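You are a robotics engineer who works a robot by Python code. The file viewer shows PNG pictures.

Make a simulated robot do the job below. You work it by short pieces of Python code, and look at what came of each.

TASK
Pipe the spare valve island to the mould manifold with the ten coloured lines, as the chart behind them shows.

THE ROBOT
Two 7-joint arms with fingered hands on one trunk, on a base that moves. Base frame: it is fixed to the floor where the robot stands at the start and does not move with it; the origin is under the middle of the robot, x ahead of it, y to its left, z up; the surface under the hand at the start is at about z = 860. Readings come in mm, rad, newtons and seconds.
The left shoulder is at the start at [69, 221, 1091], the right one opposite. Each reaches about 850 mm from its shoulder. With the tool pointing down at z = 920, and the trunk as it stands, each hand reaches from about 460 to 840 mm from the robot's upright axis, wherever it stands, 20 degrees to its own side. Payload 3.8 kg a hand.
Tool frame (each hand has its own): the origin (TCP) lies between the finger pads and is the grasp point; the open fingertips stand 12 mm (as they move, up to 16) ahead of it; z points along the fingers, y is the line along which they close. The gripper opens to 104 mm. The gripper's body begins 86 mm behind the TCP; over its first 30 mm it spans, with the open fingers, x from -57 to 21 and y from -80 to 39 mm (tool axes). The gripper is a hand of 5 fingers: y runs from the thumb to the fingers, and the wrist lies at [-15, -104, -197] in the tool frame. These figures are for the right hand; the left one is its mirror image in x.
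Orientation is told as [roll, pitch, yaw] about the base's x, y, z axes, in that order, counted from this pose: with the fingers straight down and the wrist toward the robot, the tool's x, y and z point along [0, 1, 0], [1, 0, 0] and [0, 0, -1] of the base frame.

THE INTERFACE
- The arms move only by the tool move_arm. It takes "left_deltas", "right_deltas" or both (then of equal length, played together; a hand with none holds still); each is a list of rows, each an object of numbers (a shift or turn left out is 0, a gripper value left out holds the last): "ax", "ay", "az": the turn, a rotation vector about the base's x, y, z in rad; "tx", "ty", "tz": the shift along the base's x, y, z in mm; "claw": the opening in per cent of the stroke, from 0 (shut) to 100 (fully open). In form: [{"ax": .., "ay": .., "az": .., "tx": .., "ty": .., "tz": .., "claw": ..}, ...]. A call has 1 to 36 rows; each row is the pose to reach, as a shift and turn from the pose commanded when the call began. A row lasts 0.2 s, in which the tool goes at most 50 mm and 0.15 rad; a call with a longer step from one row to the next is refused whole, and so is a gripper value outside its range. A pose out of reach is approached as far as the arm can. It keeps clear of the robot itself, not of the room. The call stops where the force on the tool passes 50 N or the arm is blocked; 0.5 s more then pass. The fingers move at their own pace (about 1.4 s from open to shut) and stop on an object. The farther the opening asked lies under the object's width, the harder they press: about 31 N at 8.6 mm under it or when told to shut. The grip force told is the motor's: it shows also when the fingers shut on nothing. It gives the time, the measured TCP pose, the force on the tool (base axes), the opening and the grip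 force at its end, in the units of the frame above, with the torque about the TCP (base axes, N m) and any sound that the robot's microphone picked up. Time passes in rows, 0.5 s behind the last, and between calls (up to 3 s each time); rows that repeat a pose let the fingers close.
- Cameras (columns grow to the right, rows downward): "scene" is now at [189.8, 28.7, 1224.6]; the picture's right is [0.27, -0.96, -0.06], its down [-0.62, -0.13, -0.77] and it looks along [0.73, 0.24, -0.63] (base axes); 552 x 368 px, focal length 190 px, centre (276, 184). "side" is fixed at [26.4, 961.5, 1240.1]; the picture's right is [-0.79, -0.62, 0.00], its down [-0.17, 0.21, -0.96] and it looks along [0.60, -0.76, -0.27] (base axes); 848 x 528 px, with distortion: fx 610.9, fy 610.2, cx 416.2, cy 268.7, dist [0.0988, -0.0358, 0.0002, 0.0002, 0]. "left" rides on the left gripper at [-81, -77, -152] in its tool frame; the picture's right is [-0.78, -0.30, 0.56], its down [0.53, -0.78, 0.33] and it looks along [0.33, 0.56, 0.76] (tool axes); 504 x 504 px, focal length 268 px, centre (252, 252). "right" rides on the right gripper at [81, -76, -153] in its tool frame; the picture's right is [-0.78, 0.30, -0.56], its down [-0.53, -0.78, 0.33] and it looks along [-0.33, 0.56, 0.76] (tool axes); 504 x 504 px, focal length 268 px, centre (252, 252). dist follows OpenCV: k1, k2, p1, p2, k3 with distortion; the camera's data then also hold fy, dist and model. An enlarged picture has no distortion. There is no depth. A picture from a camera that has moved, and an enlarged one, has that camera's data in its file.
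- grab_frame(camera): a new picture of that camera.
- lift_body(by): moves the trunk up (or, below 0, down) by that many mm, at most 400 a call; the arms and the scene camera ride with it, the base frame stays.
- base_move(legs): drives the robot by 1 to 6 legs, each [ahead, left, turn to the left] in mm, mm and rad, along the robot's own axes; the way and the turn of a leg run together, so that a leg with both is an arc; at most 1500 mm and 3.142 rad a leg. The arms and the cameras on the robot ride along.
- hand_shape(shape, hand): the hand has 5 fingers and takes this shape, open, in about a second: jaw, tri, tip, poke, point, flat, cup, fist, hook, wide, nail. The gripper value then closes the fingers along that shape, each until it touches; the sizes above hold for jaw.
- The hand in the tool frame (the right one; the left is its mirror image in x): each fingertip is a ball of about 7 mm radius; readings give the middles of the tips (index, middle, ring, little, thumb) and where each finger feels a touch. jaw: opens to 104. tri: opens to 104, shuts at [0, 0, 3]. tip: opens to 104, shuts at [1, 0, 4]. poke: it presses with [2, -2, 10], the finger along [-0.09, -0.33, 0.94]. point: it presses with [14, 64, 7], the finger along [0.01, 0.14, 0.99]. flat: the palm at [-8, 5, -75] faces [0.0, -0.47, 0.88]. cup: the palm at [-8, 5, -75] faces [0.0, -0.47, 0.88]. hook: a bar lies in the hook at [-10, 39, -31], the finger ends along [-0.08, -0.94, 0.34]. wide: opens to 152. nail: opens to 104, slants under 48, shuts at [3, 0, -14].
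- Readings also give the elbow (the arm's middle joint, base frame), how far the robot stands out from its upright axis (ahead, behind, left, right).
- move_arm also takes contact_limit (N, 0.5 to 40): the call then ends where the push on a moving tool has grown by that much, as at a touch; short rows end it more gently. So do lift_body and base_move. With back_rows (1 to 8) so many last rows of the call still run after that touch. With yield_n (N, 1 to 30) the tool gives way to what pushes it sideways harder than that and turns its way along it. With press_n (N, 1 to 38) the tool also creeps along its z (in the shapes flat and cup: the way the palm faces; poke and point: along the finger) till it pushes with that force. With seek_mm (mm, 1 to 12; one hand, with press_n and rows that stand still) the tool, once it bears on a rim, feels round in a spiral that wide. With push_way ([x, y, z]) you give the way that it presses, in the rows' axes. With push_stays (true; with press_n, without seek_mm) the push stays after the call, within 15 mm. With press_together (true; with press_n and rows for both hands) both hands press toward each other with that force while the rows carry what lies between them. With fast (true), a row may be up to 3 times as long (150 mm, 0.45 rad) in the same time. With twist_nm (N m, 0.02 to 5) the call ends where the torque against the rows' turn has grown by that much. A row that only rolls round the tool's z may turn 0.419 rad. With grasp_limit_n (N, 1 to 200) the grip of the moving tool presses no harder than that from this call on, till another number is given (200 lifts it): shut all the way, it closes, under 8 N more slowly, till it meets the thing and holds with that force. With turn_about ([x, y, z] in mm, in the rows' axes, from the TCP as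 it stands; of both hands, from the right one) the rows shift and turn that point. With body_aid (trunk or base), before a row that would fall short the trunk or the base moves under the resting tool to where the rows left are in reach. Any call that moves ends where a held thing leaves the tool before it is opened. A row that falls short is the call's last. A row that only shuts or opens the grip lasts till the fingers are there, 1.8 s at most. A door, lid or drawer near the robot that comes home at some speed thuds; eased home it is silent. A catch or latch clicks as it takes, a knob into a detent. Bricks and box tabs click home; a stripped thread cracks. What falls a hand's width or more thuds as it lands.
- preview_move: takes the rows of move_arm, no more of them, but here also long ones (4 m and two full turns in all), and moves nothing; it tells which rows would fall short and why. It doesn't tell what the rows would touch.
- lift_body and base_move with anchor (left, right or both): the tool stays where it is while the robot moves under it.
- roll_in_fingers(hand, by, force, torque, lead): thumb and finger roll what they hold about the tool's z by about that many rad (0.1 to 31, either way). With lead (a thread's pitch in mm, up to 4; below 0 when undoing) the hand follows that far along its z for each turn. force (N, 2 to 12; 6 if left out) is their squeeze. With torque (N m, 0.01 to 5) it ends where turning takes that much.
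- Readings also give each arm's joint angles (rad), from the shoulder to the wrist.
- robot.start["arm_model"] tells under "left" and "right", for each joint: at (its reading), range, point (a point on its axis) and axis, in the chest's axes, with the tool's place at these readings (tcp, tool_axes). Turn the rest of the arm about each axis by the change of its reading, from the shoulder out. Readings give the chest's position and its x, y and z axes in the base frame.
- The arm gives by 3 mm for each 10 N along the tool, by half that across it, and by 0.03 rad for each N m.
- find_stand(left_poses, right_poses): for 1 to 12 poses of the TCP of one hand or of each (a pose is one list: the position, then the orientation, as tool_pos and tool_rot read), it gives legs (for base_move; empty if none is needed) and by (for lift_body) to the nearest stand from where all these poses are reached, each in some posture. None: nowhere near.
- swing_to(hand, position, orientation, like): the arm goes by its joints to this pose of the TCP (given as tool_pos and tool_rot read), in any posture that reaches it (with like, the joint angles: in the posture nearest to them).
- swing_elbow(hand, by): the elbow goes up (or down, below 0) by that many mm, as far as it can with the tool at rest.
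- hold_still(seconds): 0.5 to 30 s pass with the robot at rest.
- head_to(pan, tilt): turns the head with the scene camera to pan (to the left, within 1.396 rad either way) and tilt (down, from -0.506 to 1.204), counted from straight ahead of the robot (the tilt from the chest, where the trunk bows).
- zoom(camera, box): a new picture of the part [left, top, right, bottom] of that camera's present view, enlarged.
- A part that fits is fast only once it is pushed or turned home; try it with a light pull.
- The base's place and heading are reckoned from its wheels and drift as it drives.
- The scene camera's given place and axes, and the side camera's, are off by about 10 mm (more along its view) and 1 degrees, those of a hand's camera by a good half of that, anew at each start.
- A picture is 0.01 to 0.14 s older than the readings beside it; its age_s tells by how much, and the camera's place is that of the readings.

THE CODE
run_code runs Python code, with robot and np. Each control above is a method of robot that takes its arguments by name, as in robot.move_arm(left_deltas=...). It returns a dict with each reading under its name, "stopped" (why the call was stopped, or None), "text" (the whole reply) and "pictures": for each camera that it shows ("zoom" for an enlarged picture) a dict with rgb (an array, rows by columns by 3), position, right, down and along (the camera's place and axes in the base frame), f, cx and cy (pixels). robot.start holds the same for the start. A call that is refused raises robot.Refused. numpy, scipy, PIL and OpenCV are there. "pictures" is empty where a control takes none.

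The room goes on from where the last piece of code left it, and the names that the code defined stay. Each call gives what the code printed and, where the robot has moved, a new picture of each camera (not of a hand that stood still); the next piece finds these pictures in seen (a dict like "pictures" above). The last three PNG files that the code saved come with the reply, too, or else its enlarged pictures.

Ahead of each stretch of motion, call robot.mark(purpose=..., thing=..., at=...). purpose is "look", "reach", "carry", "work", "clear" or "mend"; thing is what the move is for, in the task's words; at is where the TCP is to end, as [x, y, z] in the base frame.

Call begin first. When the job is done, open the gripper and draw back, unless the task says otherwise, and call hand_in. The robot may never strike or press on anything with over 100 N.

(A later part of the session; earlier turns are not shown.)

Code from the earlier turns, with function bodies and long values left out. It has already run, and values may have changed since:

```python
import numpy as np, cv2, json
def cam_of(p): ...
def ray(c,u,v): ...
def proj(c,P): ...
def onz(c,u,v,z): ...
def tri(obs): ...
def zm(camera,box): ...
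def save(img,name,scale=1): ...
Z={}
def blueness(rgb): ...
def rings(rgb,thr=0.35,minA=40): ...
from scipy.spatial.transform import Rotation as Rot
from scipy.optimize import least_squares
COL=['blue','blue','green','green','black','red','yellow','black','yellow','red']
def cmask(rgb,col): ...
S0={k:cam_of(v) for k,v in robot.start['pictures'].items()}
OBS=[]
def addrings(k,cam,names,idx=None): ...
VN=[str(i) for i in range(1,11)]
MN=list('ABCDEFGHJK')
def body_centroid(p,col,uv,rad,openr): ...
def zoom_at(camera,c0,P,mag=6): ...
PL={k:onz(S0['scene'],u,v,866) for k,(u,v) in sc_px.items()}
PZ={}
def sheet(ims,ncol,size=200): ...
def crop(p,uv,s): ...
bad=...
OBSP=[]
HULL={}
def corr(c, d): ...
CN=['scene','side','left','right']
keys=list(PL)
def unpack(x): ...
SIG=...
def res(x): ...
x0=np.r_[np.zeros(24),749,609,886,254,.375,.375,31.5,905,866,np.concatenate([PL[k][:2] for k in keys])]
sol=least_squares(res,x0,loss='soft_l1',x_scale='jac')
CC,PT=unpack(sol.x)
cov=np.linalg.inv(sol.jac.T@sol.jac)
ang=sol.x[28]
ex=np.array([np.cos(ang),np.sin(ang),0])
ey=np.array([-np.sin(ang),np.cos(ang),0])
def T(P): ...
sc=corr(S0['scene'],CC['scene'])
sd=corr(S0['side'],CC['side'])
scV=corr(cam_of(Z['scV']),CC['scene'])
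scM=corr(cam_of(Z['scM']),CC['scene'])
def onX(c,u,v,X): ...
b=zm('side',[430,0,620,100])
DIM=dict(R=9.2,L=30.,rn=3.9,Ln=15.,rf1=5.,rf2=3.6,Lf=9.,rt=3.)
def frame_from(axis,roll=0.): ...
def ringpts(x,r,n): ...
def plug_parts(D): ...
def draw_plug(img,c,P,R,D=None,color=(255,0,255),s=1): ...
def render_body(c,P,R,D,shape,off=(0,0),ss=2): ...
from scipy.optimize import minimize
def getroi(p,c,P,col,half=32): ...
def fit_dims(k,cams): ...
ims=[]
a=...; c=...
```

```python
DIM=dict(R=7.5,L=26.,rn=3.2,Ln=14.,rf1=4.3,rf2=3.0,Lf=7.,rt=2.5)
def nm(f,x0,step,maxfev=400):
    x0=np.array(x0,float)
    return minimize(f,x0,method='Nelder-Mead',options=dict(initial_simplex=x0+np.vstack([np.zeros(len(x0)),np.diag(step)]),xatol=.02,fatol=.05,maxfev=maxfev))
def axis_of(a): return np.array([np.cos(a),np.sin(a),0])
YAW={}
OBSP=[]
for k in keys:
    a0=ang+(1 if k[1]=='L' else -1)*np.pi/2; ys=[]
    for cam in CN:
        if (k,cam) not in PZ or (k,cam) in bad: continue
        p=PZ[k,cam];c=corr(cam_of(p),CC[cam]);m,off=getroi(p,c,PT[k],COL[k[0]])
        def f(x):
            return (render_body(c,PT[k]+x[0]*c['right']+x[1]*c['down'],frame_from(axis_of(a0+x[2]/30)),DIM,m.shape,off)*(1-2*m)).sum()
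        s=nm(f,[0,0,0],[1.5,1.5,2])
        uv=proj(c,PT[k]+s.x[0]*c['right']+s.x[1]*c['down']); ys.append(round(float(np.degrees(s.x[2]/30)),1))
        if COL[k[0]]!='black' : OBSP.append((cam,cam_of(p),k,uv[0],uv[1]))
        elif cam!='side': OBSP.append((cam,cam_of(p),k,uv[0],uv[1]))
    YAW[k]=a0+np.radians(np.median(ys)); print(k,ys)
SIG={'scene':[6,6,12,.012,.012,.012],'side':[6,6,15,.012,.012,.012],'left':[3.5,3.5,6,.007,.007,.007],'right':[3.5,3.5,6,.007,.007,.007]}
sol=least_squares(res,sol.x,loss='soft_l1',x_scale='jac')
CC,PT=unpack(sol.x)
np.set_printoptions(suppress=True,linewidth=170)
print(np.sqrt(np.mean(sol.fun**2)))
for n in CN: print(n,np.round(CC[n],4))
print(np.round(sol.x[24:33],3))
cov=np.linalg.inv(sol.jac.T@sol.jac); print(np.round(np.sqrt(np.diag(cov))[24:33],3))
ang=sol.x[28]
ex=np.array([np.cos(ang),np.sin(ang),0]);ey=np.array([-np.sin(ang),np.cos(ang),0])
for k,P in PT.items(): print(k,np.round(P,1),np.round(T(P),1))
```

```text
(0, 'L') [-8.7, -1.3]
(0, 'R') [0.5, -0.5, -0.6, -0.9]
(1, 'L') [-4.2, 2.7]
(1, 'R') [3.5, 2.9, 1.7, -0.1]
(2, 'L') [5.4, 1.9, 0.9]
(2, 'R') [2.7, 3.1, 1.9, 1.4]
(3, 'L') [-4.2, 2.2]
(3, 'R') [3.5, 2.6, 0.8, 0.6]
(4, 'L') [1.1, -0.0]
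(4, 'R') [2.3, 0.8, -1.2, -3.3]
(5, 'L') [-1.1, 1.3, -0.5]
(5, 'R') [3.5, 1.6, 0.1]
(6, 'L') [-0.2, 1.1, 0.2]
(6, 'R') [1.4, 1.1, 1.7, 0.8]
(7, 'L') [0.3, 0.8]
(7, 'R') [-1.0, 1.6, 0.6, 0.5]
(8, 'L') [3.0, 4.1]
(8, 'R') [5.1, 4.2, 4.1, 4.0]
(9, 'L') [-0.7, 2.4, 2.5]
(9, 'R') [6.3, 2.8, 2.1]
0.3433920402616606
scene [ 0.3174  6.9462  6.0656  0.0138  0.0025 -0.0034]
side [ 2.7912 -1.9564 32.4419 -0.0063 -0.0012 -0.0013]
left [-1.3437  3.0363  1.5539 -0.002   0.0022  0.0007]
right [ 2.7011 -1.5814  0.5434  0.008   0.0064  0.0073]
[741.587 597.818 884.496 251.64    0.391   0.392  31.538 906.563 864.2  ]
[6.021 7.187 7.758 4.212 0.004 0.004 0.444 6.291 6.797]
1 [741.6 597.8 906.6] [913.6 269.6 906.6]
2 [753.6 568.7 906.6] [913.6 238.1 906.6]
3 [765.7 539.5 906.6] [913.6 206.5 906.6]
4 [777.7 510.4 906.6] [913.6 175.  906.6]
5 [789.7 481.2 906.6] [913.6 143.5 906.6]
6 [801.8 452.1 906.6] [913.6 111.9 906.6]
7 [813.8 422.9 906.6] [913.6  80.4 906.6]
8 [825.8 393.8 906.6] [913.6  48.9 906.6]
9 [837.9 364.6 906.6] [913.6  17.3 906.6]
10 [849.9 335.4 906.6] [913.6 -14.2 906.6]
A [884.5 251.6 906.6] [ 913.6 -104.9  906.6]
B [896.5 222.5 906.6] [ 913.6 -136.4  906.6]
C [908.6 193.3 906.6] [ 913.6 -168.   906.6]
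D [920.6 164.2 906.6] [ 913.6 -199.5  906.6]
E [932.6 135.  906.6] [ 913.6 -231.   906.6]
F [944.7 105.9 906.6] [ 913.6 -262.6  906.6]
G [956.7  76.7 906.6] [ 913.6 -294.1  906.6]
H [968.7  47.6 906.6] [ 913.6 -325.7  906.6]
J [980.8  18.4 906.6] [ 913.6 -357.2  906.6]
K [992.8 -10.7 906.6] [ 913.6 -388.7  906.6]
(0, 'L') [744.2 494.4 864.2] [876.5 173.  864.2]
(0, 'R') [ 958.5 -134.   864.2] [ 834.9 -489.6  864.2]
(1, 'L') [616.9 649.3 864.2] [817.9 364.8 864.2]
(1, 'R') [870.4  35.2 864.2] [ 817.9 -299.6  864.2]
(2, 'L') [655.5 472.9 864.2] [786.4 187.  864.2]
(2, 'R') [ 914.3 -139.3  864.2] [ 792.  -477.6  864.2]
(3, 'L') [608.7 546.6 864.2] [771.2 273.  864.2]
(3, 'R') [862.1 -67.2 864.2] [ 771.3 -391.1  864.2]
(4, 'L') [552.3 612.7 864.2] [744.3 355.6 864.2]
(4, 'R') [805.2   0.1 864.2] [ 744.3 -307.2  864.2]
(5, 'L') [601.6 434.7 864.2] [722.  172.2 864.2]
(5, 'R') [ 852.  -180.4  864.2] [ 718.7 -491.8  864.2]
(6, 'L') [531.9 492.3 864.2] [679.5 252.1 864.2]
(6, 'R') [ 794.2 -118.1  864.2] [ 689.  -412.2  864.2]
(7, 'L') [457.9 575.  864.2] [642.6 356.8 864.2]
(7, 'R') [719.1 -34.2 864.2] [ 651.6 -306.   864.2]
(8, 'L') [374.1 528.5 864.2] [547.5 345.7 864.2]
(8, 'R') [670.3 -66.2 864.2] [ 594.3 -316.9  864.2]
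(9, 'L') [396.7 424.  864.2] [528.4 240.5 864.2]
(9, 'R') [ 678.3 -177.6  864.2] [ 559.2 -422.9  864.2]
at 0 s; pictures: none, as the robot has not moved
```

```python
AM=robot.start['arm_model']
R0=np.array([[0,1,0],[1,0,0],[0,0,-1.]]).T
def rpy2R(r): return Rot.from_euler('xyz',r).as_matrix()@R0
def R2rpy(R): return Rot.from_matrix(R@R0.T).as_euler('xyz')
def fk(h,q):
    m=AM[h];R=np.eye(3);t=np.zeros(3);pts=[];axs=[]
    for i in range(7):
        p=np.array(m['point'][i]);a=np.array(m['axis'][i]);a=a/np.linalg.norm(a)
        pts.append(R@p+t);axs.append(R@a)
        Ri=Rot.from_rotvec(a*(q[i]-m['at'][i])).as_matrix()
        t=t+R@(p-Ri@p);R=R@Ri
    return R@np.array(m['tcp'])+t,R@np.array(m['tool_axes']).T,np.array(pts),np.array(axs)
CH0=(np.array(robot.start['chest position']),np.array(robot.start['chest axes']).T)
def Rz(a): return Rot.from_euler('z',a).as_matrix()
def chest_at(xy,hd,dz=0):
    return np.r_[xy,0]+Rz(hd)@(CH0[0]-[1.2,4.3,0])+[0,0,dz],Rz(hd)@CH0[1]
def ik(h,P,R,chest,q0,iters=60,center=0.02):
    Pc=chest[1].T@(P-chest[0]);Rc=chest[1].T@R;q=np.array(q0,float)
    rg=np.array(AM[h]['range']);mid=rg.mean(1);hw=(rg[:,1]-rg[:,0])/2
    for it in range(iters):
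        p,Rt,pts,axs=fk(h,q)
        e=np.r_[(Pc-p)/300,Rot.from_matrix(Rc@Rt.T).as_rotvec()]
        J=np.vstack([np.cross(axs,p-pts).T/300,axs.T])
        Ji=J.T@np.linalg.inv(J@J.T+1e-4*np.eye(6))
        n=np.linalg.norm(e); e=e*min(1,0.4/max(n,1e-9))
        g=-((q-mid)/hw)**3
        dq=Ji@e+(np.eye(7)-Ji@J)@g*center*(it<iters-5)*10
        q=np.clip(q+dq,rg[:,0]+.02,rg[:,1]-.02)
    p,Rt,pts,axs=fk(h,q)
    err=np.linalg.norm(Pc-p)+300*np.linalg.norm(Rot.from_matrix(Rc@Rt.T).as_rotvec())
    marg=np.min(np.minimum(q-rg[:,0],rg[:,1]-q))
    return q,err,marg,pts@chest[1].T+chest[0]
def toolR(h,a,phi=0.,lean=0.):
    # a: the way the nipple points; phi: hand tilted back; lean: about the plug's axis
    a=np.asarray(a,float);a=a/np.linalg.norm(a);up=np.array([0,0,1.]);up=up-a*(up@a);up/=np.linalg.norm(up)
    up=Rot.from_rotvec(a*lean).apply(up)
    x=a*np.cos(phi)+up*np.sin(phi);z=-up*np.cos(phi)+a*np.sin(phi)
    if h=='left': x=-x
    return np.stack([x,np.cross(z,x),z],1)
def W(X,Y,z): return X*ex+Y*ey+np.array([0,0,z])
q0=robot.start['right_joint angles']
phi=np.radians(20)
for Xb,Yb,dh,dz in [(230,350,0,0),(230,350,0,100),(200,350,0,100),(230,430,0,100),(230,280,0,100),(200,300,.3,100),(230,450,-.3,100)]:
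    ch=chest_at(W(Xb,Yb,0)[:2],ang+dh,dz);print('stand',Xb,Yb,dh,dz)
    for nme,P,a in [('0L',PT[0,'L'],ey),('1L',PT[1,'L'],ey),('5L',PT[5,'L'],ey),('8L',PT[8,'L'],ey),('9L',PT[9,'L'],ey),('1',PT['1']-18*ex,ex),('5',PT['5']-18*ex,ex),('10',PT['10']-18*ex,ex)]:
        q,err,mg,pts=ik('right',P,toolR('right',a,phi),ch,q0)
        print('  ',nme,round(err,1),round(mg,2),np.round(q,2),'elbow',np.round(T(pts[3])),'wrist',np.round(T(pts[5])))
```

```text
stand 230 350 0 0
   0L 0.0 0.73 [ 1.58  0.91 -1.44  1.59 -1.9   0.85 -2.27] elbow [ 497.  -88. 1057.] wrist [ 772.   91. 1044.]
   1L 0.0 0.66 [ 1.72  0.56 -1.63  1.73 -2.2   0.99 -1.66] elbow [ 560.   -6. 1074.] wrist [ 713.  283. 1044.]
   5L 0.0 0.27 [ 1.25  1.3  -1.17  2.24 -2.13  0.94 -1.99] elbow [ 393. -150. 1050.] wrist [ 617.   91. 1044.]
   8L 140.8 0.02 [ 1.75  0.78 -1.78  2.49 -2.51  1.46 -1.03] elbow [ 526.  -60. 1079.] wrist [ 503.  265. 1033.]
   9L 587.7 0.02 [ 1.35  2.55 -1.38  2.49 -1.97  0.49 -2.12] elbow [  95.  -64. 1191.] wrist [ 407. -107. 1095.]
   1 0.0 0.29 [ 1.97  0.04 -1.95  0.99 -1.84  1.72 -0.56] elbow [ 587.  141. 1138.] wrist [ 814.  374. 1087.]
   5 0.0 0.34 [ 2.01  0.41 -1.94  1.29 -1.95  1.66 -0.6 ] elbow [ 571.   33. 1145.] wrist [ 814.  248. 1087.]
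   10 0.0 0.42 [ 1.92  0.78 -1.8   1.37 -2.16  1.58 -0.85] elbow [ 523.  -61. 1118.] wrist [ 814.   90. 1087.]
stand 230 350 0 100
   0L 0.0 0.76 [ 1.45  0.86 -1.53  1.48 -2.01  0.65 -2.24] elbow [ 500.  -77. 1124.] wrist [ 772.   91. 1044.]
   1L 0.0 0.44 [ 1.51  0.52 -1.66  1.63 -2.42  0.88 -1.6 ] elbow [ 555.    4. 1118.] wrist [ 713.  283. 1044.]
   5L 0.0 0.38 [ 0.99  1.22 -1.18  2.13 -2.41  0.78 -1.93] elbow [ 393. -141. 1111.] wrist [ 617.   91. 1044.]
   8L 38.9 0.02 [ 1.55  0.7  -2.04  2.49 -2.84  1.37 -0.95] elbow [ 529.  -43. 1125.] wrist [ 449.  265. 1041.]
   9L 240.0 0.02 [ 0.4   1.4  -1.08  2.49 -2.84  1.06 -1.4 ] elbow [ 326. -159. 1121.] wrist [458. 114. 993.]
   1 0.0 0.39 [ 1.77 -0.   -1.96  0.91 -1.97  1.61 -0.49] elbow [ 589.  152. 1179.] wrist [ 814.  374. 1087.]
   5 0.0 0.45 [ 1.82  0.38 -1.96  1.23 -2.06  1.55 -0.52] elbow [ 579.   42. 1192.] wrist [ 814.  248. 1087.]
   10 0.0 0.56 [ 1.74  0.74 -1.83  1.31 -2.24  1.45 -0.74] elbow [ 531.  -53. 1176.] wrist [ 814.   90. 1087.]
stand 200 350 0 100
   0L 0.0 0.65 [ 1.49  0.76 -1.56  1.32 -1.9   0.63 -2.35] elbow [ 489.  -56. 1126.] wrist [ 772.   91. 1044.]
   1L 0.0 0.52 [ 1.54  0.47 -1.68  1.49 -2.34  0.81 -1.68] elbow [ 533.   20. 1124.] wrist [ 713.  283. 1044.]
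   5L 0.0 0.49 [ 1.11  1.16 -1.26  2.02 -2.34  0.77 -1.97] elbow [ 384. -132. 1110.] wrist [ 617.   91. 1044.]
   8L 24.7 0.02 [ 1.39  0.77 -1.84  2.45 -2.84  1.32 -1.14] elbow [ 476.  -59. 1098.] wrist [ 443.  264. 1045.]
   9L 130.4 0.02 [ 0.52  1.3  -1.08  2.49 -2.84  1.05 -1.52] elbow [ 312. -151. 1099.] wrist [ 450.  136. 1013.]
   1 0.0 0.27 [ 1.7  -0.13 -1.92  0.6  -2.02  1.56 -0.65] elbow [ 552.  189. 1161.] wrist [ 814.  374. 1087.]
   5 0.0 0.5 [ 1.78  0.29 -1.94  1.02 -2.06  1.51 -0.62] elbow [ 555.   68. 1182.] wrist [ 814.  248. 1087.]
   10 0.0 0.62 [ 1.74  0.64 -1.85  1.12 -2.2   1.39 -0.81] elbow [ 519.  -26. 1175.] wrist [ 814.   90. 1087.]
stand 230 430 0 100
   0L 0.0 0.44 [ 1.37  0.97 -1.42  1.42 -1.79  0.63 -2.56] elbow [ 472.  -21. 1122.] wrist [ 772.   91. 1044.]
   1L 0.0 0.48 [ 1.41  0.75 -1.54  1.73 -2.38  0.83 -1.78] elbow [ 517.   27. 1109.] wrist [ 713.  283. 1044.]
   5L 0.0 0.45 [ 0.9   1.41 -1.1   2.06 -2.16  0.6  -2.18] elbow [ 354.  -80. 1145.] wrist [ 617.   91. 1044.]
   8L 153.6 0.02 [ 0.74  1.21 -1.34  2.49 -2.84  1.17 -1.43] elbow [ 370.  -59. 1084.] wrist [ 473.  245. 1010.]
   9L 218.7 0.02 [ 1.26  1.84 -1.93  2.49 -2.84  0.64 -1.46] elbow [ 248.  -85. 1208.] wrist [ 441.   95. 1010.]
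   1 0.0 0.43 [ 1.82  0.25 -1.98  1.14 -2.01  1.58 -0.49] elbow [ 587.  159. 1191.] wrist [ 814.  374. 1087.]
   5 0.0 0.5 [ 1.79  0.58 -1.91  1.31 -2.16  1.51 -0.61] elbow [ 557.   68. 1186.] wrist [ 814.  248. 1087.]
   10 0.0 0.57 [ 1.69  0.87 -1.74  1.24 -2.29  1.35 -0.9 ] elbow [ 508.    1. 1167.] wrist [ 814.   90. 1087.]
stand 230 280 0 100
   0L 0.0 0.71 [ 1.49  0.71 -1.59  1.48 -2.15  0.69 -2.02] elbow [ 528. -115. 1123.] wrist [ 772.   91. 1044.]
   1L 0.0 0.46 [ 1.58  0.3  -1.75  1.49 -2.4   0.89 -1.49] elbow [ 578.   -4. 1130.] wrist [ 713.  283. 1044.]
   5L 0.0 0.32 [ 1.12  1.03 -1.32  2.13 -2.54  0.93 -1.75] elbow [ 439. -182. 1091.] wrist [ 617.   91. 1044.]
   8L 0.0 0.15 [ 1.75  0.3  -2.1   2.35 -2.72  1.4  -0.69] elbow [ 584.   -7. 1168.] wrist [ 443.  264. 1044.]
   9L 143.3 0.02 [ 1.44  0.92 -2.03  2.49 -2.84  1.35 -1.05] elbow [ 480. -161. 1113.] wrist [ 457.  153. 1018.]
   1 0.0 0.09 [ 1.67 -0.31 -1.91  0.47 -2.01  1.62 -0.62] elbow [ 564.  170. 1154.] wrist [ 814.  374. 1087.]
   5 0.0 0.42 [ 1.81  0.18 -1.98  1.09 -1.99  1.59 -0.48] elbow [ 590.   30. 1189.] wrist [ 814.  248. 1087.]
   10 0.0 0.5 [ 1.79  0.6  -1.9   1.31 -2.17  1.51 -0.62] elbow [ 555.  -87. 1185.] wrist [ 814.   90. 1087.]
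stand 200 300 0.3 100
   0L 0.0 0.71 [ 1.23  1.18 -1.31  1.65 -2.16  0.68 -2.05] elbow [ 523. -108. 1127.] wrist [ 772.   91. 1044.]
   1L 0.0 0.36 [ 1.42  0.8  -1.54  1.73 -2.5   0.96 -1.5 ] elbow [ 588.  -13. 1113.] wrist [ 713.  283. 1044.]
   5L 0.0 0.26 [ 0.68  1.53 -0.97  2.25 -2.58  0.72 -1.56] elbow [ 448. -164. 1166.] wrist [ 617.   91. 1044.]
   8L 38.5 0.02 [ 1.61  0.79 -2.09  2.49 -2.84  1.49 -0.75] elbow [ 595.  -12. 1139.] wrist [ 454.  267. 1038.]
   9L 396.7 0.02 [ 0.27  1.61 -1.06  2.49 -2.84  1.25 -0.96] elbow [ 432. -171. 1178.] wrist [479.  91. 983.]
   1 0.0 0.34 [ 1.81  0.32 -1.98  1.08 -1.93  1.67 -0.37] elbow [ 624.  125. 1189.] wrist [ 814.  374. 1087.]
   5 0.0 0.36 [ 1.8   0.72 -1.92  1.39 -2.1   1.65 -0.42] elbow [ 609.   11. 1188.] wrist [ 814.  248. 1087.]
   10 0.0 0.44 [ 1.61  1.12 -1.64  1.5  -2.32  1.57 -0.68] elbow [ 549.  -90. 1164.] wrist [ 814.   90. 1087.]
stand 230 450 -0.3 100
   0L 0.0 0.1 [ 1.45  0.43 -1.44  0.96 -1.61  0.7  -2.9 ] elbow [ 452.   45. 1107.] wrist [ 772.   91. 1044.]
   1L 0.0 0.72 [ 1.57  0.32 -1.73  1.4  -2.15  0.68 -1.97] elbow [ 476.   71. 1129.] wrist [ 713.  283. 1044.]
   5L 0.0 0.6 [ 1.37  0.97 -1.5   1.79 -1.99  0.65 -2.4 ] elbow [ 330.  -51. 1119.] wrist [ 617.   91. 1044.]
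   8L 0.0 0.05 [ 0.99  0.92 -1.45  2.46 -2.81  1.11 -1.71] elbow [ 301.  -33. 1052.] wrist [ 443.  264. 1044.]
   9L 12.5 0.02 [ 0.62  1.34 -1.03  2.49 -2.59  0.78 -1.98] elbow [ 194.  -66. 1114.] wrist [ 426.  156. 1042.]
   1 0.0 0.08 [ 1.67 -0.32 -1.9   0.47 -2.08  1.44 -0.83] elbow [ 517.  250. 1154.] wrist [ 814.  374. 1087.]
   5 0.0 0.44 [ 1.73  0.03 -1.91  0.77 -2.1   1.36 -0.85] elbow [ 512.  145. 1168.] wrist [ 814.  248. 1087.]
   10 0.0 0.59 [ 1.69  0.23 -1.85  0.62 -2.12  1.16 -1.12] elbow [ 493.   93. 1159.] wrist [ 814.   90. 1087.]
at 0 s; pictures: none, as the robot has not moved
```

```python
robot.mark(purpose='reach',thing='coloured line',at=PT[9,'L'].tolist())
r=robot.hand_shape(shape='tip',hand='left')
r=robot.hand_shape(shape='tip',hand='right')
print(r['text'])
a=zm('side',[500,0,660,135]); b=zm('side',[430,0,620,100])
save(np.vstack([a['rgb'],b['rgb']]),'a.png')
```

```text
time: 1.8
left_tool_pos: [381.2, 317.2, 1258.0]
left_tool_rot: [0.0, -0.002, 0.0]
left_wrist_force: [-0.9, 0.8, -0.1]
left_moment: [0.02, -0.01, 0.01]
left_grip_width: 103.8
left_gripper_force: 0.0
left_shape: tip
left_fingertips: [[0.2, 58.2, 1.7], [9.1, -4.5, -46.5], [24.6, -6.9, -54.7], [36.1, -8.6, -62.2], [0.4, -59.4, 2.8]]
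left_joint angles: [0.476, 2.119, 0.578, 1.792, 2.094, -1.587, 0.483]
left_elbow: [48.2, 462.1, 1257.7]
right_tool_pos: [492.4, -31.3, 1195.8]
right_tool_rot: [0.0, 0.0, 0.002]
right_wrist_force: [-0.3, 0.0, -0.7]
right_moment: [-0.01, 0.03, -0.01]
right_grip_width: 103.2
right_gripper_force: 0.1
right_shape: tip
right_fingertips: [[0.6, 57.5, 2.8], [-9.1, -3.9, -43.0], [-24.9, -7.8, -51.4], [-35.6, -8.9, -56.0], [-0.3, -58.9, 1.8]]
right_joint angles: [2.152, 0.394, -1.091, 1.609, -1.826, 1.941, -2.035]
right_elbow: [322.1, -308.8, 1205.9]
trunk travel left (down, up): [-175.0, 281.0]
robot x, y, heading: [1.2, 4.3, 0.003]
stands out: [560.0, 316.0, 540.0, 384.0]
chest position: [29.7, -0.2, 1100.0]
chest axes: [[0.9785, 0.0, -0.2061], [0.0, 1.0, -0.0001], [0.2061, 0.0001, 0.9785]]
head pan, tilt: [0.278, 0.489]
at 2 s; pictures: scene, side, a.png
```

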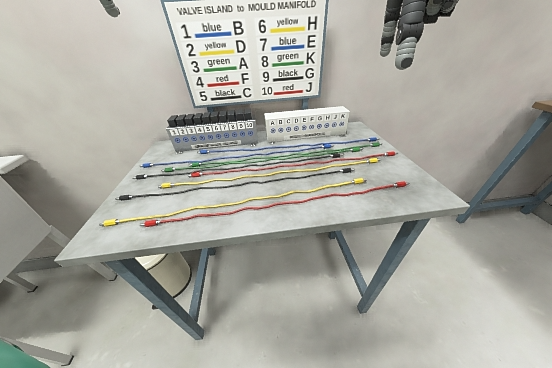

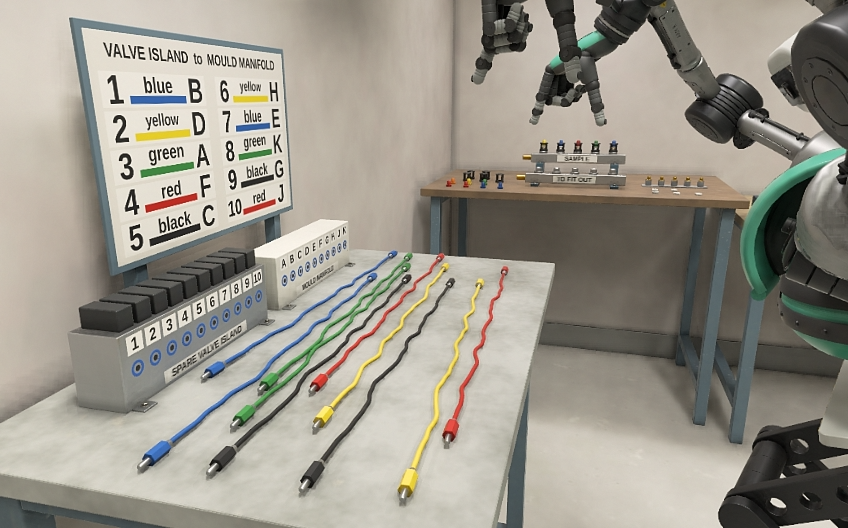

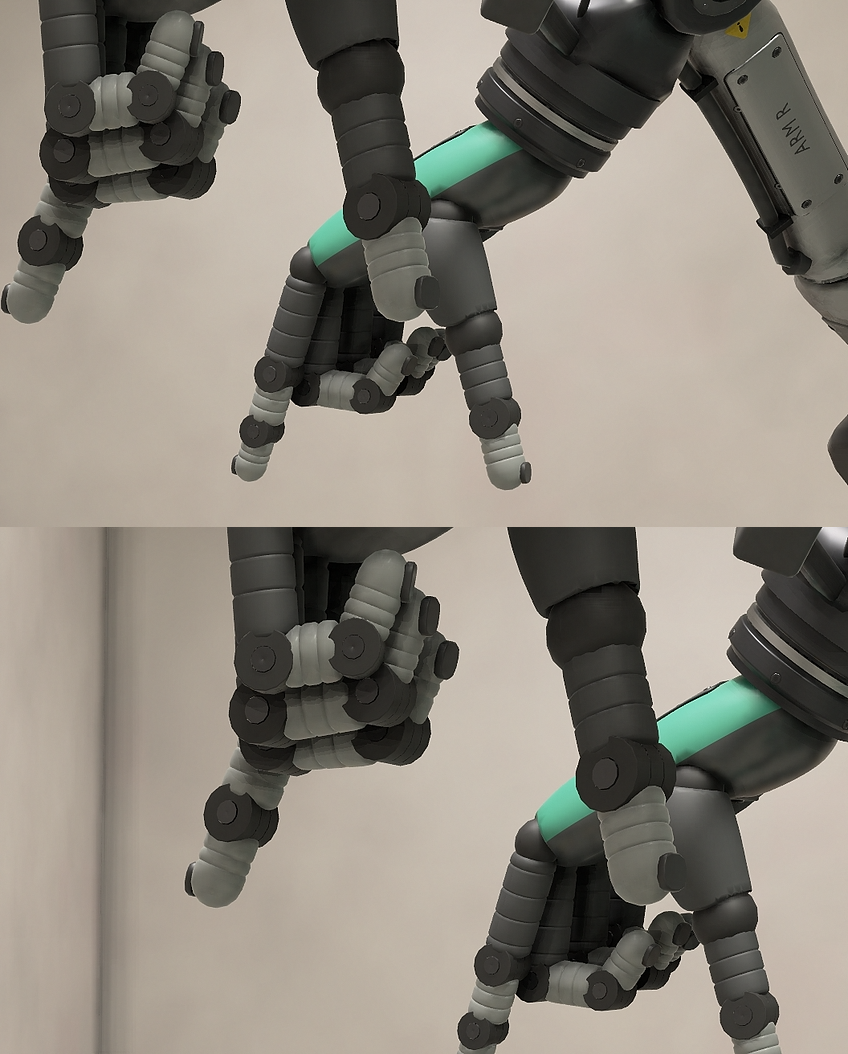

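```python
ST=r
def pose(h,st=None):
    st=st or ST
    return np.array(st[h+'_tool_pos']),rpy2R(st[h+'_tool_rot'])
ca=corr(cam_of(a),CC['side']);cb=corr(cam_of(b),CC['side'])
def ontoolx(c,h,u,v,x):
    P,R=pose(h);d=R.T@ray(c,u,v);o=R.T@(c['position']-P);t=(x-o[0])/d[0];return np.round(o+t*d,1)
for n,u,v,x in [('index tip',218,353,0),('index DIP',232,288,-0),('little PIP',264,130,50),('little DIP',352,120,46),('ring PIP',256,183,36),('ring DIP',368,166,33),('mid DIP',400,213,12),('thumb tip',644,350,0),('thumb IP',603,247,8),('thumb MP',594,92,0)]:
    print('L',n,ontoolx(cb,'left',u,v,x))
for n,u,v,x in [('index tip',250,465,0.6),('index DIP',256,430,10),('index PIP',267,373,12),('index MCP',305,265,10),('mid PIP',305,392,-4),('mid DIP',368,397,-2),('thumb tip',505,470,0),('thumb IP',490,418,8),('thumb MP',473,333,0)]:
    print('R',n,ontoolx(ca,'right',u,v,x))
def toolR(h,a,phi=np.radians(35),lean=0.):
    # a: the way the nipple points (little-finger side); phi: hand tilted back over the tube
    a=np.asarray(a,float);a=a/np.linalg.norm(a);up=np.array([0,0,1.]);up=up-a*(up@a);up/=np.linalg.norm(up)
    up=Rot.from_rotvec(a*lean).apply(up)
    x=a*np.cos(phi)+up*np.sin(phi);z=-up*np.cos(phi)+a*np.sin(phi)
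    if h=='right': x=-x
    return np.stack([x,np.cross(z,x),z],1)
qs={'right':np.array([1.5,0.9,-1.4,1.6,-2.0,0.9,-1.5]),'left':np.array([1.5,0.9,1.4,1.6,2.0,-0.9,1.5])}
print(np.round(R2rpy(toolR('left',ey)),2),np.round(R2rpy(toolR('right',-ey)),2))
for Xb,dz in [(220,0),(220,120),(180,120)]:
    ch=chest_at(W(Xb,-60,0)[:2],ang,dz);print('stand',Xb,dz)
    for h,items in [('left',[('0L',PT[0,'L'],ey),('1L',PT[1,'L'],ey),('5L',PT[5,'L'],ey),('7L',PT[7,'L'],ey),('8L',PT[8,'L'],ey),('9L',PT[9,'L'],ey),('1',PT['1']-18*ex,ex),('10',PT['10']-18*ex,ex)]),('right',[('0R',PT[0,'R'],-ey),('7R',PT[7,'R'],-ey),('9R',PT[9,'R'],-ey),('A',PT['A']-18*ex,ex),('K',PT['K']-18*ex,ex)])]:
        for nme,P,aa in items:
            q,err,mg,pts=ik(h,P,toolR(h,aa),ch,ST[h+'_joint angles'])
            print('  ',nme,round(err,1),round(mg,2),np.round(q,2),'elbow',np.round(T(pts[3])),'wrist',np.round(T(pts[5])))
```

```text
L index tip [ 0.  60.1 10.7]
L index DIP [ 0.  56.5 -4.8]
L little PIP [ 50.   17.4 -36. ]
L little DIP [ 46.   -2.8 -37.2]
L ring PIP [ 36.   27.8 -26.1]
L ring DIP [ 33.    0.1 -28.6]
L mid DIP [ 12.    3.2 -19.8]
L thumb tip [  0.  -54.6  11.1]
L thumb IP [  8.  -46.7 -11. ]
L thumb MP [  0.  -38.2 -44.6]
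R index tip [ 0.6 58.4  9.7]
R index DIP [10.  51.5 -5.3]
R index PIP [ 12.   46.8 -28.6]
R index MCP [ 10.   33.2 -71.5]
R mid PIP [ -4.   36.8 -20.8]
R mid DIP [ -2.    7.1 -19.1]
R thumb tip [ -0.  -55.2   8.5]
R thumb IP [  8.  -50.5 -11.9]
R thumb MP [  0.  -37.3 -44.5]
[0.61 0.   0.39] [-0.61  0.    0.39]
stand 220 0
   0L 60.1 0.02 [-1.06  2.55  0.98  1.5   0.97 -1.25  0.98] elbow [ 536.  300. 1152.] wrist [ 775.  106. 1036.]
   1L 0.0 0.35 [-0.67  2.22  0.49  1.75  0.89 -0.94  0.91] elbow [ 449.  381. 1191.] wrist [ 713.  264. 1034.]
   5L 0.0 0.08 [-0.74  2.48  0.72  2.16  0.96 -1.39  1.36] elbow [ 498.  320. 1215.] wrist [ 617.   71. 1034.]
   7L 0.0 0.09 [-0.2   1.07  0.34  2.42  0.37 -1.52  0.31] elbow [261. 418. 961.] wrist [ 538.  256. 1034.]
   8L 198.2 0.02 [-0.44  0.4   0.56  2.49  0.16 -1.55 -0.17] elbow [149. 285. 867.] wrist [461. 299. 970.]
   9L 336.7 0.02 [-0.48  0.54  0.05  2.49 -0.3  -1.8   0.08] elbow [151. 307. 880.] wrist [458. 193. 905.]
   1 0.0 0.02 [-1.13  2.15  1.15  1.16  2.55 -0.9  -1.99] elbow [ 469.  386. 1122.] wrist [ 795.  374. 1077.]
   10 19.5 0.02 [-1.12  2.55  1.17  1.41  2.06 -0.51 -1.18] elbow [ 540.  298. 1142.] wrist [ 796.  101. 1077.]
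   0R 0.0 0.4 [ 1.75  1.12 -1.7   1.68 -2.46  1.2  -2.55] elbow [ 440. -536. 1084.] wrist [ 730. -389. 1034.]
   7R 0.0 0.1 [ 1.96  0.99 -1.96  2.41 -2.43  1.77 -1.92] elbow [ 469. -515. 1114.] wrist [ 547. -205. 1034.]
   9R 253.0 0.02 [ 0.42  2.22 -0.56  2.49 -2.56  1.21 -1.83] elbow [ 277. -529. 1256.] wrist [ 512. -405. 1061.]
   A 421.5 0.02 [ 1.63  0.51 -1.33  1.28 -1.57  0.85 -2.98] elbow [ 555. -402. 1060.] wrist [ 813. -202. 1097.]
   K 749.2 0.02 [ 1.68  0.53 -0.9   0.36 -1.4   1.35 -2.98] elbow [ 552. -413. 1084.] wrist [ 864. -513. 1108.]
stand 220 120
   0L 175.5 0.02 [-1.13  2.55  0.84  1.4   0.85 -1.12  1.2 ] elbow [ 539.  302. 1251.] wrist [ 785.  152. 1092.]
   1L 0.0 0.15 [-1.    2.33  0.49  1.61  0.66 -0.84  1.22] elbow [ 495.  358. 1262.] wrist [ 713.  264. 1034.]
   5L 4.9 0.02 [-1.1   2.55  0.72  2.01  0.7  -1.37  1.52] elbow [ 537.  304. 1255.] wrist [ 618.   73. 1035.]
   7L 0.0 0.27 [-0.19  0.55  0.16  2.25 -0.07 -1.27  0.03] elbow [220. 312. 972.] wrist [ 538.  256. 1034.]
   8L 10.3 0.02 [-0.57  0.32  0.32  2.49 -0.13 -1.13 -0.05] elbow [116. 258. 996.] wrist [ 443.  247. 1030.]
   9L 84.4 0.02 [-0.54  0.55 -0.15  2.49 -0.51 -1.41  0.34] elbow [ 138.  305. 1008.] wrist [428. 149. 998.]
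   1 132.4 0.02 [-1.13  2.24  0.94  1.08  2.84 -0.73 -2.33] elbow [ 486.  371. 1241.] wrist [ 802.  374. 1148.]
   10 156.2 0.02 [-1.13  2.55  1.02  1.36  2.23 -0.27 -1.39] elbow [ 540.  300. 1256.] wrist [ 803.  134. 1148.]
   0R 0.0 0.22 [ 1.57  1.02 -1.8   1.53 -2.64  1.03 -2.33] elbow [ 459. -519. 1168.] wrist [ 730. -389. 1034.]
   7R 0.0 0.17 [ 1.75  0.86 -2.16  2.24 -2.69  1.65 -1.73] elbow [ 496. -491. 1189.] wrist [ 547. -205. 1034.]
   9R 144.2 0.02 [ 0.55  1.55 -1.15  2.49 -2.84  1.48 -1.98] elbow [ 310. -577. 1185.] wrist [ 463. -329. 1031.]
   A 469.9 0.02 [ 1.46  0.46 -1.38  1.17 -1.57  0.67 -2.98] elbow [ 550. -389. 1131.] wrist [ 820. -203. 1100.]
   K 846.0 0.02 [ 1.55  0.41 -0.81  0.13 -1.37  1.24 -2.98] elbow [ 561. -382. 1170.] wrist [ 862. -504. 1111.]
stand 180 120
   0L 246.3 0.02 [-1.13  2.55  0.84  1.24  0.91 -1.05  1.13] elbow [ 499.  302. 1251.] wrist [ 776.  192. 1111.]
   1L 0.0 0.06 [-1.09  2.42  0.55  1.42  0.77 -0.77  1.13] elbow [ 476.  337. 1250.] wrist [ 713.  264. 1034.]
   5L 23.5 0.02 [-1.13  2.55  0.77  1.86  0.72 -1.32  1.43] elbow [ 499.  303. 1249.] wrist [ 622.   80. 1041.]
   7L 0.0 0.39 [ 0.    1.02 -0.14  2.12  0.1  -1.28  0.46] elbow [ 245.  404. 1054.] wrist [ 538.  256. 1034.]
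   8L 0.0 0.1 [-0.41  0.45  0.24  2.41 -0.12 -1.22  0.02] elbow [121. 291. 984.] wrist [ 443.  245. 1034.]
   9L 12.2 0.02 [-0.1   1.03 -0.45  2.49 -0.21 -1.62  0.73] elbow [ 224.  401. 1051.] wrist [ 427.  142. 1030.]
   1 222.7 0.02 [-1.13  2.34  1.05  0.89  2.84 -0.82 -2.32] elbow [ 466.  349. 1248.] wrist [ 791.  374. 1204.]
   10 243.8 0.02 [-1.13  2.55  1.1   1.19  2.33 -0.36 -1.54] elbow [ 500.  299. 1258.] wrist [ 794.  165. 1190.]
   0R 0.0 0.32 [ 1.64  0.88 -1.89  1.33 -2.54  0.95 -2.36] elbow [ 451. -494. 1173.] wrist [ 730. -389. 1034.]
   7R 0.0 0.21 [ 1.75  0.82 -2.12  2.11 -2.65  1.57 -1.79] elbow [ 464. -483. 1191.] wrist [ 547. -205. 1034.]
   9R 101.8 0.02 [ 0.87  1.47 -1.36  2.44 -2.84  1.45 -2.06] elbow [ 289. -573. 1169.] wrist [ 453. -320. 1038.]
   A 590.6 0.02 [ 1.46  0.2  -1.14  0.67 -1.52  0.82 -2.98] elbow [ 528. -317. 1131.] wrist [ 838. -209. 1107.]
   K 741.2 0.02 [ 1.45  0.55 -0.93  0.76 -1.49  1.23 -2.98] elbow [ 500. -419. 1145.] wrist [ 829. -415. 1163.]
at 2 s; pictures: none, as the robot has not moved
```

```python
PHI=np.radians(40)
seed=np.array([1.2,0.8,-1.2,1.6,0.5,-1.0,0.5])
for Xb,dz in [(200,0),(200,120),(160,120),(200,200)]:
    ch=chest_at(W(Xb,-60,0)[:2],ang,dz);print('stand',Xb,dz)
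    for h,items in [('left',[('0L',PT[0,'L'],ey),('1L',PT[1,'L'],ey),('5L',PT[5,'L'],ey),('7L',PT[7,'L'],ey),('8L',PT[8,'L'],ey),('9L',PT[9,'L'],ey),('1',PT['1']-18*ex,ex),('10',PT['10']-18*ex,ex)]),('right',[('0R',PT[0,'R'],-ey),('7R',PT[7,'R'],-ey),('9R',PT[9,'R'],-ey),('A',PT['A']-18*ex,ex),('K',PT['K']-18*ex,ex)])]:
        for nme,P,aa in items:
            q,err,mg,pts=ik(h,P,toolR(h,aa,PHI),ch,seed)
            print('  ',nme,round(err,1),round(mg,2),np.round(q,2),'elbow',np.round(T(pts[3])),'wrist',np.round(T(pts[5])))
```

```text
stand 200 0
   0L 0.0 0.42 [ 1.37  0.48 -1.15  1.37  0.26 -1.58  0.47] elbow [521. 268. 995.] wrist [ 772.   58. 1025.]
   1L 0.0 0.64 [ 1.19  1.03 -1.01  1.67  0.41 -1.36  0.37] elbow [ 418.  395. 1010.] wrist [ 713.  249. 1025.]
   5L 0.0 0.14 [ 1.38  0.83 -1.35  2.06  0.41 -1.87  0.79] elbow [ 472.  352. 1014.] wrist [ 617.   57. 1025.]
   7L 0.0 0.15 [ 0.79  1.6  -0.83  2.36  0.48 -1.4   0.73] elbow [ 291.  449. 1092.] wrist [ 538.  241. 1025.]
   8L 162.6 0.02 [ 0.8   2.01 -1.    2.49  0.42 -1.28  1.01] elbow [ 223.  431. 1186.] wrist [ 474.  291. 1026.]
   9L 222.6 0.02 [ 0.73  1.49 -0.94  2.49  0.32 -1.91  0.97] elbow [ 307.  446. 1060.] wrist [499. 188. 989.]
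   1 0.0 0.76 [ 1.18  0.79 -0.52  1.12  1.6  -1.24 -1.82] elbow [461. 353. 991.] wrist [ 780.  374. 1067.]
   10 0.0 0.9 [ 1.33  0.49 -0.96  1.37  1.27 -0.95 -1.15] elbow [517. 274. 992.] wrist [ 780.   90. 1067.]
   0R 0.0 0.65 [ 1.21  0.97 -1.01  1.6   0.4  -1.36  0.34] elbow [ 432. -513. 1006.] wrist [ 730. -374. 1025.]
   7R 0.0 0.03 [ 1.38  0.94 -1.41  2.32  0.43 -1.98  0.91] elbow [ 449. -505. 1021.] wrist [ 547. -191. 1025.]
   9R 154.1 0.02 [ 0.66  1.72 -0.8   2.49  0.43 -1.59  0.97] elbow [ 277. -578. 1120.] wrist [ 500. -360. 1014.]
   A 0.0 0.87 [ 1.34  0.47 -0.97  1.36  1.25 -0.94 -1.14] elbow [ 520. -397.  993.] wrist [ 780. -209. 1067.]
   K 0.0 0.78 [ 1.17  0.79 -0.54  1.14  1.59 -1.23 -1.79] elbow [ 461. -482.  989.] wrist [ 780. -493. 1067.]
stand 200 120
   0L 0.0 0.61 [ 1.1   0.37 -1.02  1.19 -0.   -1.39  0.5 ] elbow [ 497.  238. 1048.] wrist [ 772.   58. 1025.]
   1L 0.0 0.82 [ 0.92  0.9  -0.92  1.51  0.19 -1.19  0.46] elbow [ 411.  372. 1073.] wrist [ 713.  249. 1025.]
   5L 0.0 0.3 [ 0.76  0.65 -0.97  1.9  -0.1  -1.71  0.6 ] elbow [ 412.  314. 1011.] wrist [ 617.   57. 1025.]
   7L 0.0 0.33 [ 0.53  1.4  -0.9   2.18  0.14 -1.31  0.87] elbow [ 308.  441. 1150.] wrist [ 538.  241. 1025.]
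   8L 0.0 0.06 [ 0.37  1.65 -0.99  2.45 -0.01 -1.36  1.16] elbow [ 284.  450. 1212.] wrist [ 443.  230. 1025.]
   9L 24.3 0.02 [ 0.19  1.18 -0.85  2.49 -0.23 -1.76  0.9 ] elbow [ 285.  419. 1081.] wrist [ 430.  130. 1016.]
   1 0.0 0.87 [ 0.99  0.67 -0.42  0.98  1.54 -1.14 -2.04] elbow [ 454.  328. 1064.] wrist [ 780.  374. 1067.]
   10 0.0 0.85 [ 1.15  0.45 -0.98  1.26  1.24 -0.76 -1.31] elbow [ 499.  261. 1064.] wrist [ 780.   90. 1067.]
   0R 0.0 0.83 [ 0.96  0.84 -0.92  1.43  0.18 -1.18  0.43] elbow [ 425. -488. 1069.] wrist [ 730. -374. 1025.]
   7R 0.0 0.21 [ 0.53  0.72 -0.87  2.15 -0.22 -1.79  0.59] elbow [ 360. -460.  995.] wrist [ 547. -191. 1025.]
   9R 0.0 0.05 [ 0.36  1.41 -0.92  2.46 -0.04 -1.56  1.01] elbow [ 296. -570. 1145.] wrist [ 455. -308. 1025.]
   A 0.0 0.83 [ 1.16  0.43 -0.99  1.25  1.22 -0.75 -1.29] elbow [ 501. -384. 1065.] wrist [ 780. -209. 1067.]
   K 0.0 0.88 [ 0.99  0.67 -0.44  1.01  1.54 -1.12 -2.01] elbow [ 453. -456. 1062.] wrist [ 780. -493. 1067.]
stand 160 120
   0L 0.0 0.64 [ 1.2   0.24 -1.03  0.9   0.01 -1.26  0.47] elbow [ 479.  202. 1068.] wrist [ 772.   58. 1025.]
   1L 0.0 0.87 [ 1.    0.78 -0.92  1.31  0.17 -1.13  0.38] elbow [ 401.  344. 1068.] wrist [ 713.  249. 1025.]
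   5L 0.0 0.36 [ 0.86  0.6  -0.99  1.75 -0.06 -1.65  0.58] elbow [ 396.  300. 1019.] wrist [ 617.   57. 1025.]
   7L 0.0 0.46 [ 0.63  1.29 -0.9   2.06  0.16 -1.3   0.76] elbow [ 287.  430. 1124.] wrist [ 538.  241. 1025.]
   8L 0.0 0.16 [ 0.42  1.54 -0.93  2.35  0.06 -1.35  1.03] elbow [ 252.  448. 1183.] wrist [ 443.  230. 1025.]
   9L 0.0 0.08 [ 0.33  1.12 -0.87  2.43 -0.15 -1.73  0.84] elbow [ 265.  410. 1069.] wrist [ 424.  125. 1025.]
   1 0.0 0.54 [ 1.22  0.5  -0.4   0.58  1.46 -1.18 -2.22] elbow [ 464.  287. 1097.] wrist [ 780.  374. 1067.]
   10 0.0 0.7 [ 1.21  0.3  -0.91  0.98  1.3  -0.79 -1.51] elbow [ 478.  221. 1073.] wrist [ 780.   90. 1067.]
   0R 0.0 0.9 [ 1.04  0.71 -0.92  1.21  0.16 -1.11  0.35] elbow [ 415. -459. 1067.] wrist [ 730. -374. 1025.]
   7R 0.0 0.26 [ 0.68  0.7  -0.94  2.02 -0.14 -1.75  0.61] elbow [ 351. -455. 1006.] wrist [ 547. -191. 1025.]
   9R 0.0 0.16 [ 0.46  1.31 -0.91  2.35  0.02 -1.54  0.91] elbow [ 269. -562. 1122.] wrist [ 455. -308. 1025.]
   A 0.0 0.68 [ 1.22  0.28 -0.92  0.97  1.29 -0.78 -1.5 ] elbow [ 480. -344. 1074.] wrist [ 780. -209. 1067.]
   K 0.0 0.59 [ 1.2   0.51 -0.42  0.63  1.47 -1.16 -2.18] elbow [ 461. -417. 1092.] wrist [ 780. -493. 1067.]
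stand 200 200
   0L 0.0 0.65 [ 1.02  0.25 -1.    0.95 -0.13 -1.21  0.58] elbow [ 489.  206. 1106.] wrist [ 772.   58. 1025.]
   1L 0.0 0.96 [ 0.81  0.77 -0.88  1.31  0.03 -1.05  0.51] elbow [ 411.  343. 1116.] wrist [ 713.  249. 1025.]
   5L 0.0 0.49 [ 0.55  0.51 -0.84  1.71 -0.32 -1.52  0.58] elbow [ 376.  280. 1049.] wrist [ 617.   57. 1025.]
   7L 0.0 0.53 [ 0.39  1.22 -0.88  1.99 -0.06 -1.23  0.9 ] elbow [ 308.  423. 1175.] wrist [ 538.  241. 1025.]
   8L 0.0 0.28 [ 0.2   1.41 -0.95  2.23 -0.2  -1.32  1.16] elbow [ 284.  441. 1222.] wrist [ 443.  230. 1025.]
   9L 0.0 0.22 [ 0.    1.   -0.79  2.29 -0.43 -1.58  0.88] elbow [ 252.  391. 1116.] wrist [ 424.  125. 1025.]
   1 0.0 0.69 [ 0.97  0.53 -0.32  0.73  1.48 -1.11 -2.28] elbow [ 466.  295. 1126.] wrist [ 780.  374. 1067.]
   10 0.0 0.74 [ 1.02  0.34 -0.9   1.07  1.25 -0.67 -1.54] elbow [ 486.  232. 1111.] wrist [ 780.   90. 1067.]
   0R 0.0 0.98 [ 0.85  0.71 -0.88  1.23  0.02 -1.03  0.48] elbow [ 425. -458. 1114.] wrist [ 730. -374. 1025.]
   7R 0.0 0.44 [ 0.31  0.56 -0.75  1.95 -0.44 -1.57  0.56] elbow [ 315. -423. 1037.] wrist [ 547. -191. 1025.]
   9R 0.0 0.28 [ 0.18  1.21 -0.88  2.23 -0.25 -1.46  1.01] elbow [ 283. -550. 1166.] wrist [ 455. -308. 1025.]
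   A 0.0 0.73 [ 1.04  0.33 -0.95  1.06  1.25 -0.65 -1.51] elbow [ 490. -358. 1115.] wrist [ 780. -209. 1067.]
   K 0.0 0.73 [ 0.96  0.53 -0.34  0.77  1.49 -1.09 -2.24] elbow [ 463. -424. 1122.] wrist [ 780. -493. 1067.]
at 2 s; pictures: none, as the robot has not moved
```

```python
ST0=ST
TIPOBS=[]
robot.mark(purpose='reach',thing='blue line',at=PT[0,'R'].tolist())
r=robot.lift_body(by=170)
r=robot.head_to(pan=0.0,tilt=0.75)
ST=r;print(r['text'])
```

```text
time: 5.7
left_tool_pos: [382.4, 317.0, 1428.1]
left_tool_rot: [0.0, 0.003, 0.0]
left_wrist_force: [0.4, -0.4, -0.4]
left_moment: [0.0, -0.02, 0.02]
left_grip_width: 103.8
left_gripper_force: 0.0
left_shape: tip
left_fingertips: [[0.2, 58.2, 1.7], [9.1, -4.5, -46.5], [24.6, -6.9, -54.7], [36.1, -8.6, -62.2], [0.4, -59.4, 2.8]]
left_joint angles: [0.159, 2.185, 0.579, 1.714, 2.087, -1.473, 0.445]
left_elbow: [23.0, 447.3, 1455.6]
right_tool_pos: [492.6, -31.1, 1365.2]
right_tool_rot: [0.0, 0.001, -0.001]
right_wrist_force: [-0.2, 0.7, -0.7]
right_moment: [0.01, -0.01, 0.02]
right_grip_width: 103.9
right_gripper_force: 0.1
right_shape: tip
right_fingertips: [[0.0, 57.8, 1.5], [-9.5, -4.5, -46.3], [-25.1, -6.7, -55.6], [-36.0, -7.9, -61.4], [0.2, -60.6, 2.3]]
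right_joint angles: [2.059, 0.394, -1.281, 1.464, -1.773, 1.763, -2.117]
right_elbow: [266.9, -308.4, 1399.9]
trunk travel left (down, up): [-345.0, 111.0]
robot x, y, heading: [1.2, 4.3, 0.003]
stands out: [560.0, 316.0, 528.0, 381.0]
chest position: [-20.3, -1.4, 1273.8]
chest axes: [[0.9994, 0.0, -0.035], [0.0, 1.0, 0.0], [0.035, 0.0, 0.9994]]
head pan, tilt: [0.0, 0.749]
at 6 s; pictures: scene, right, left, side
```

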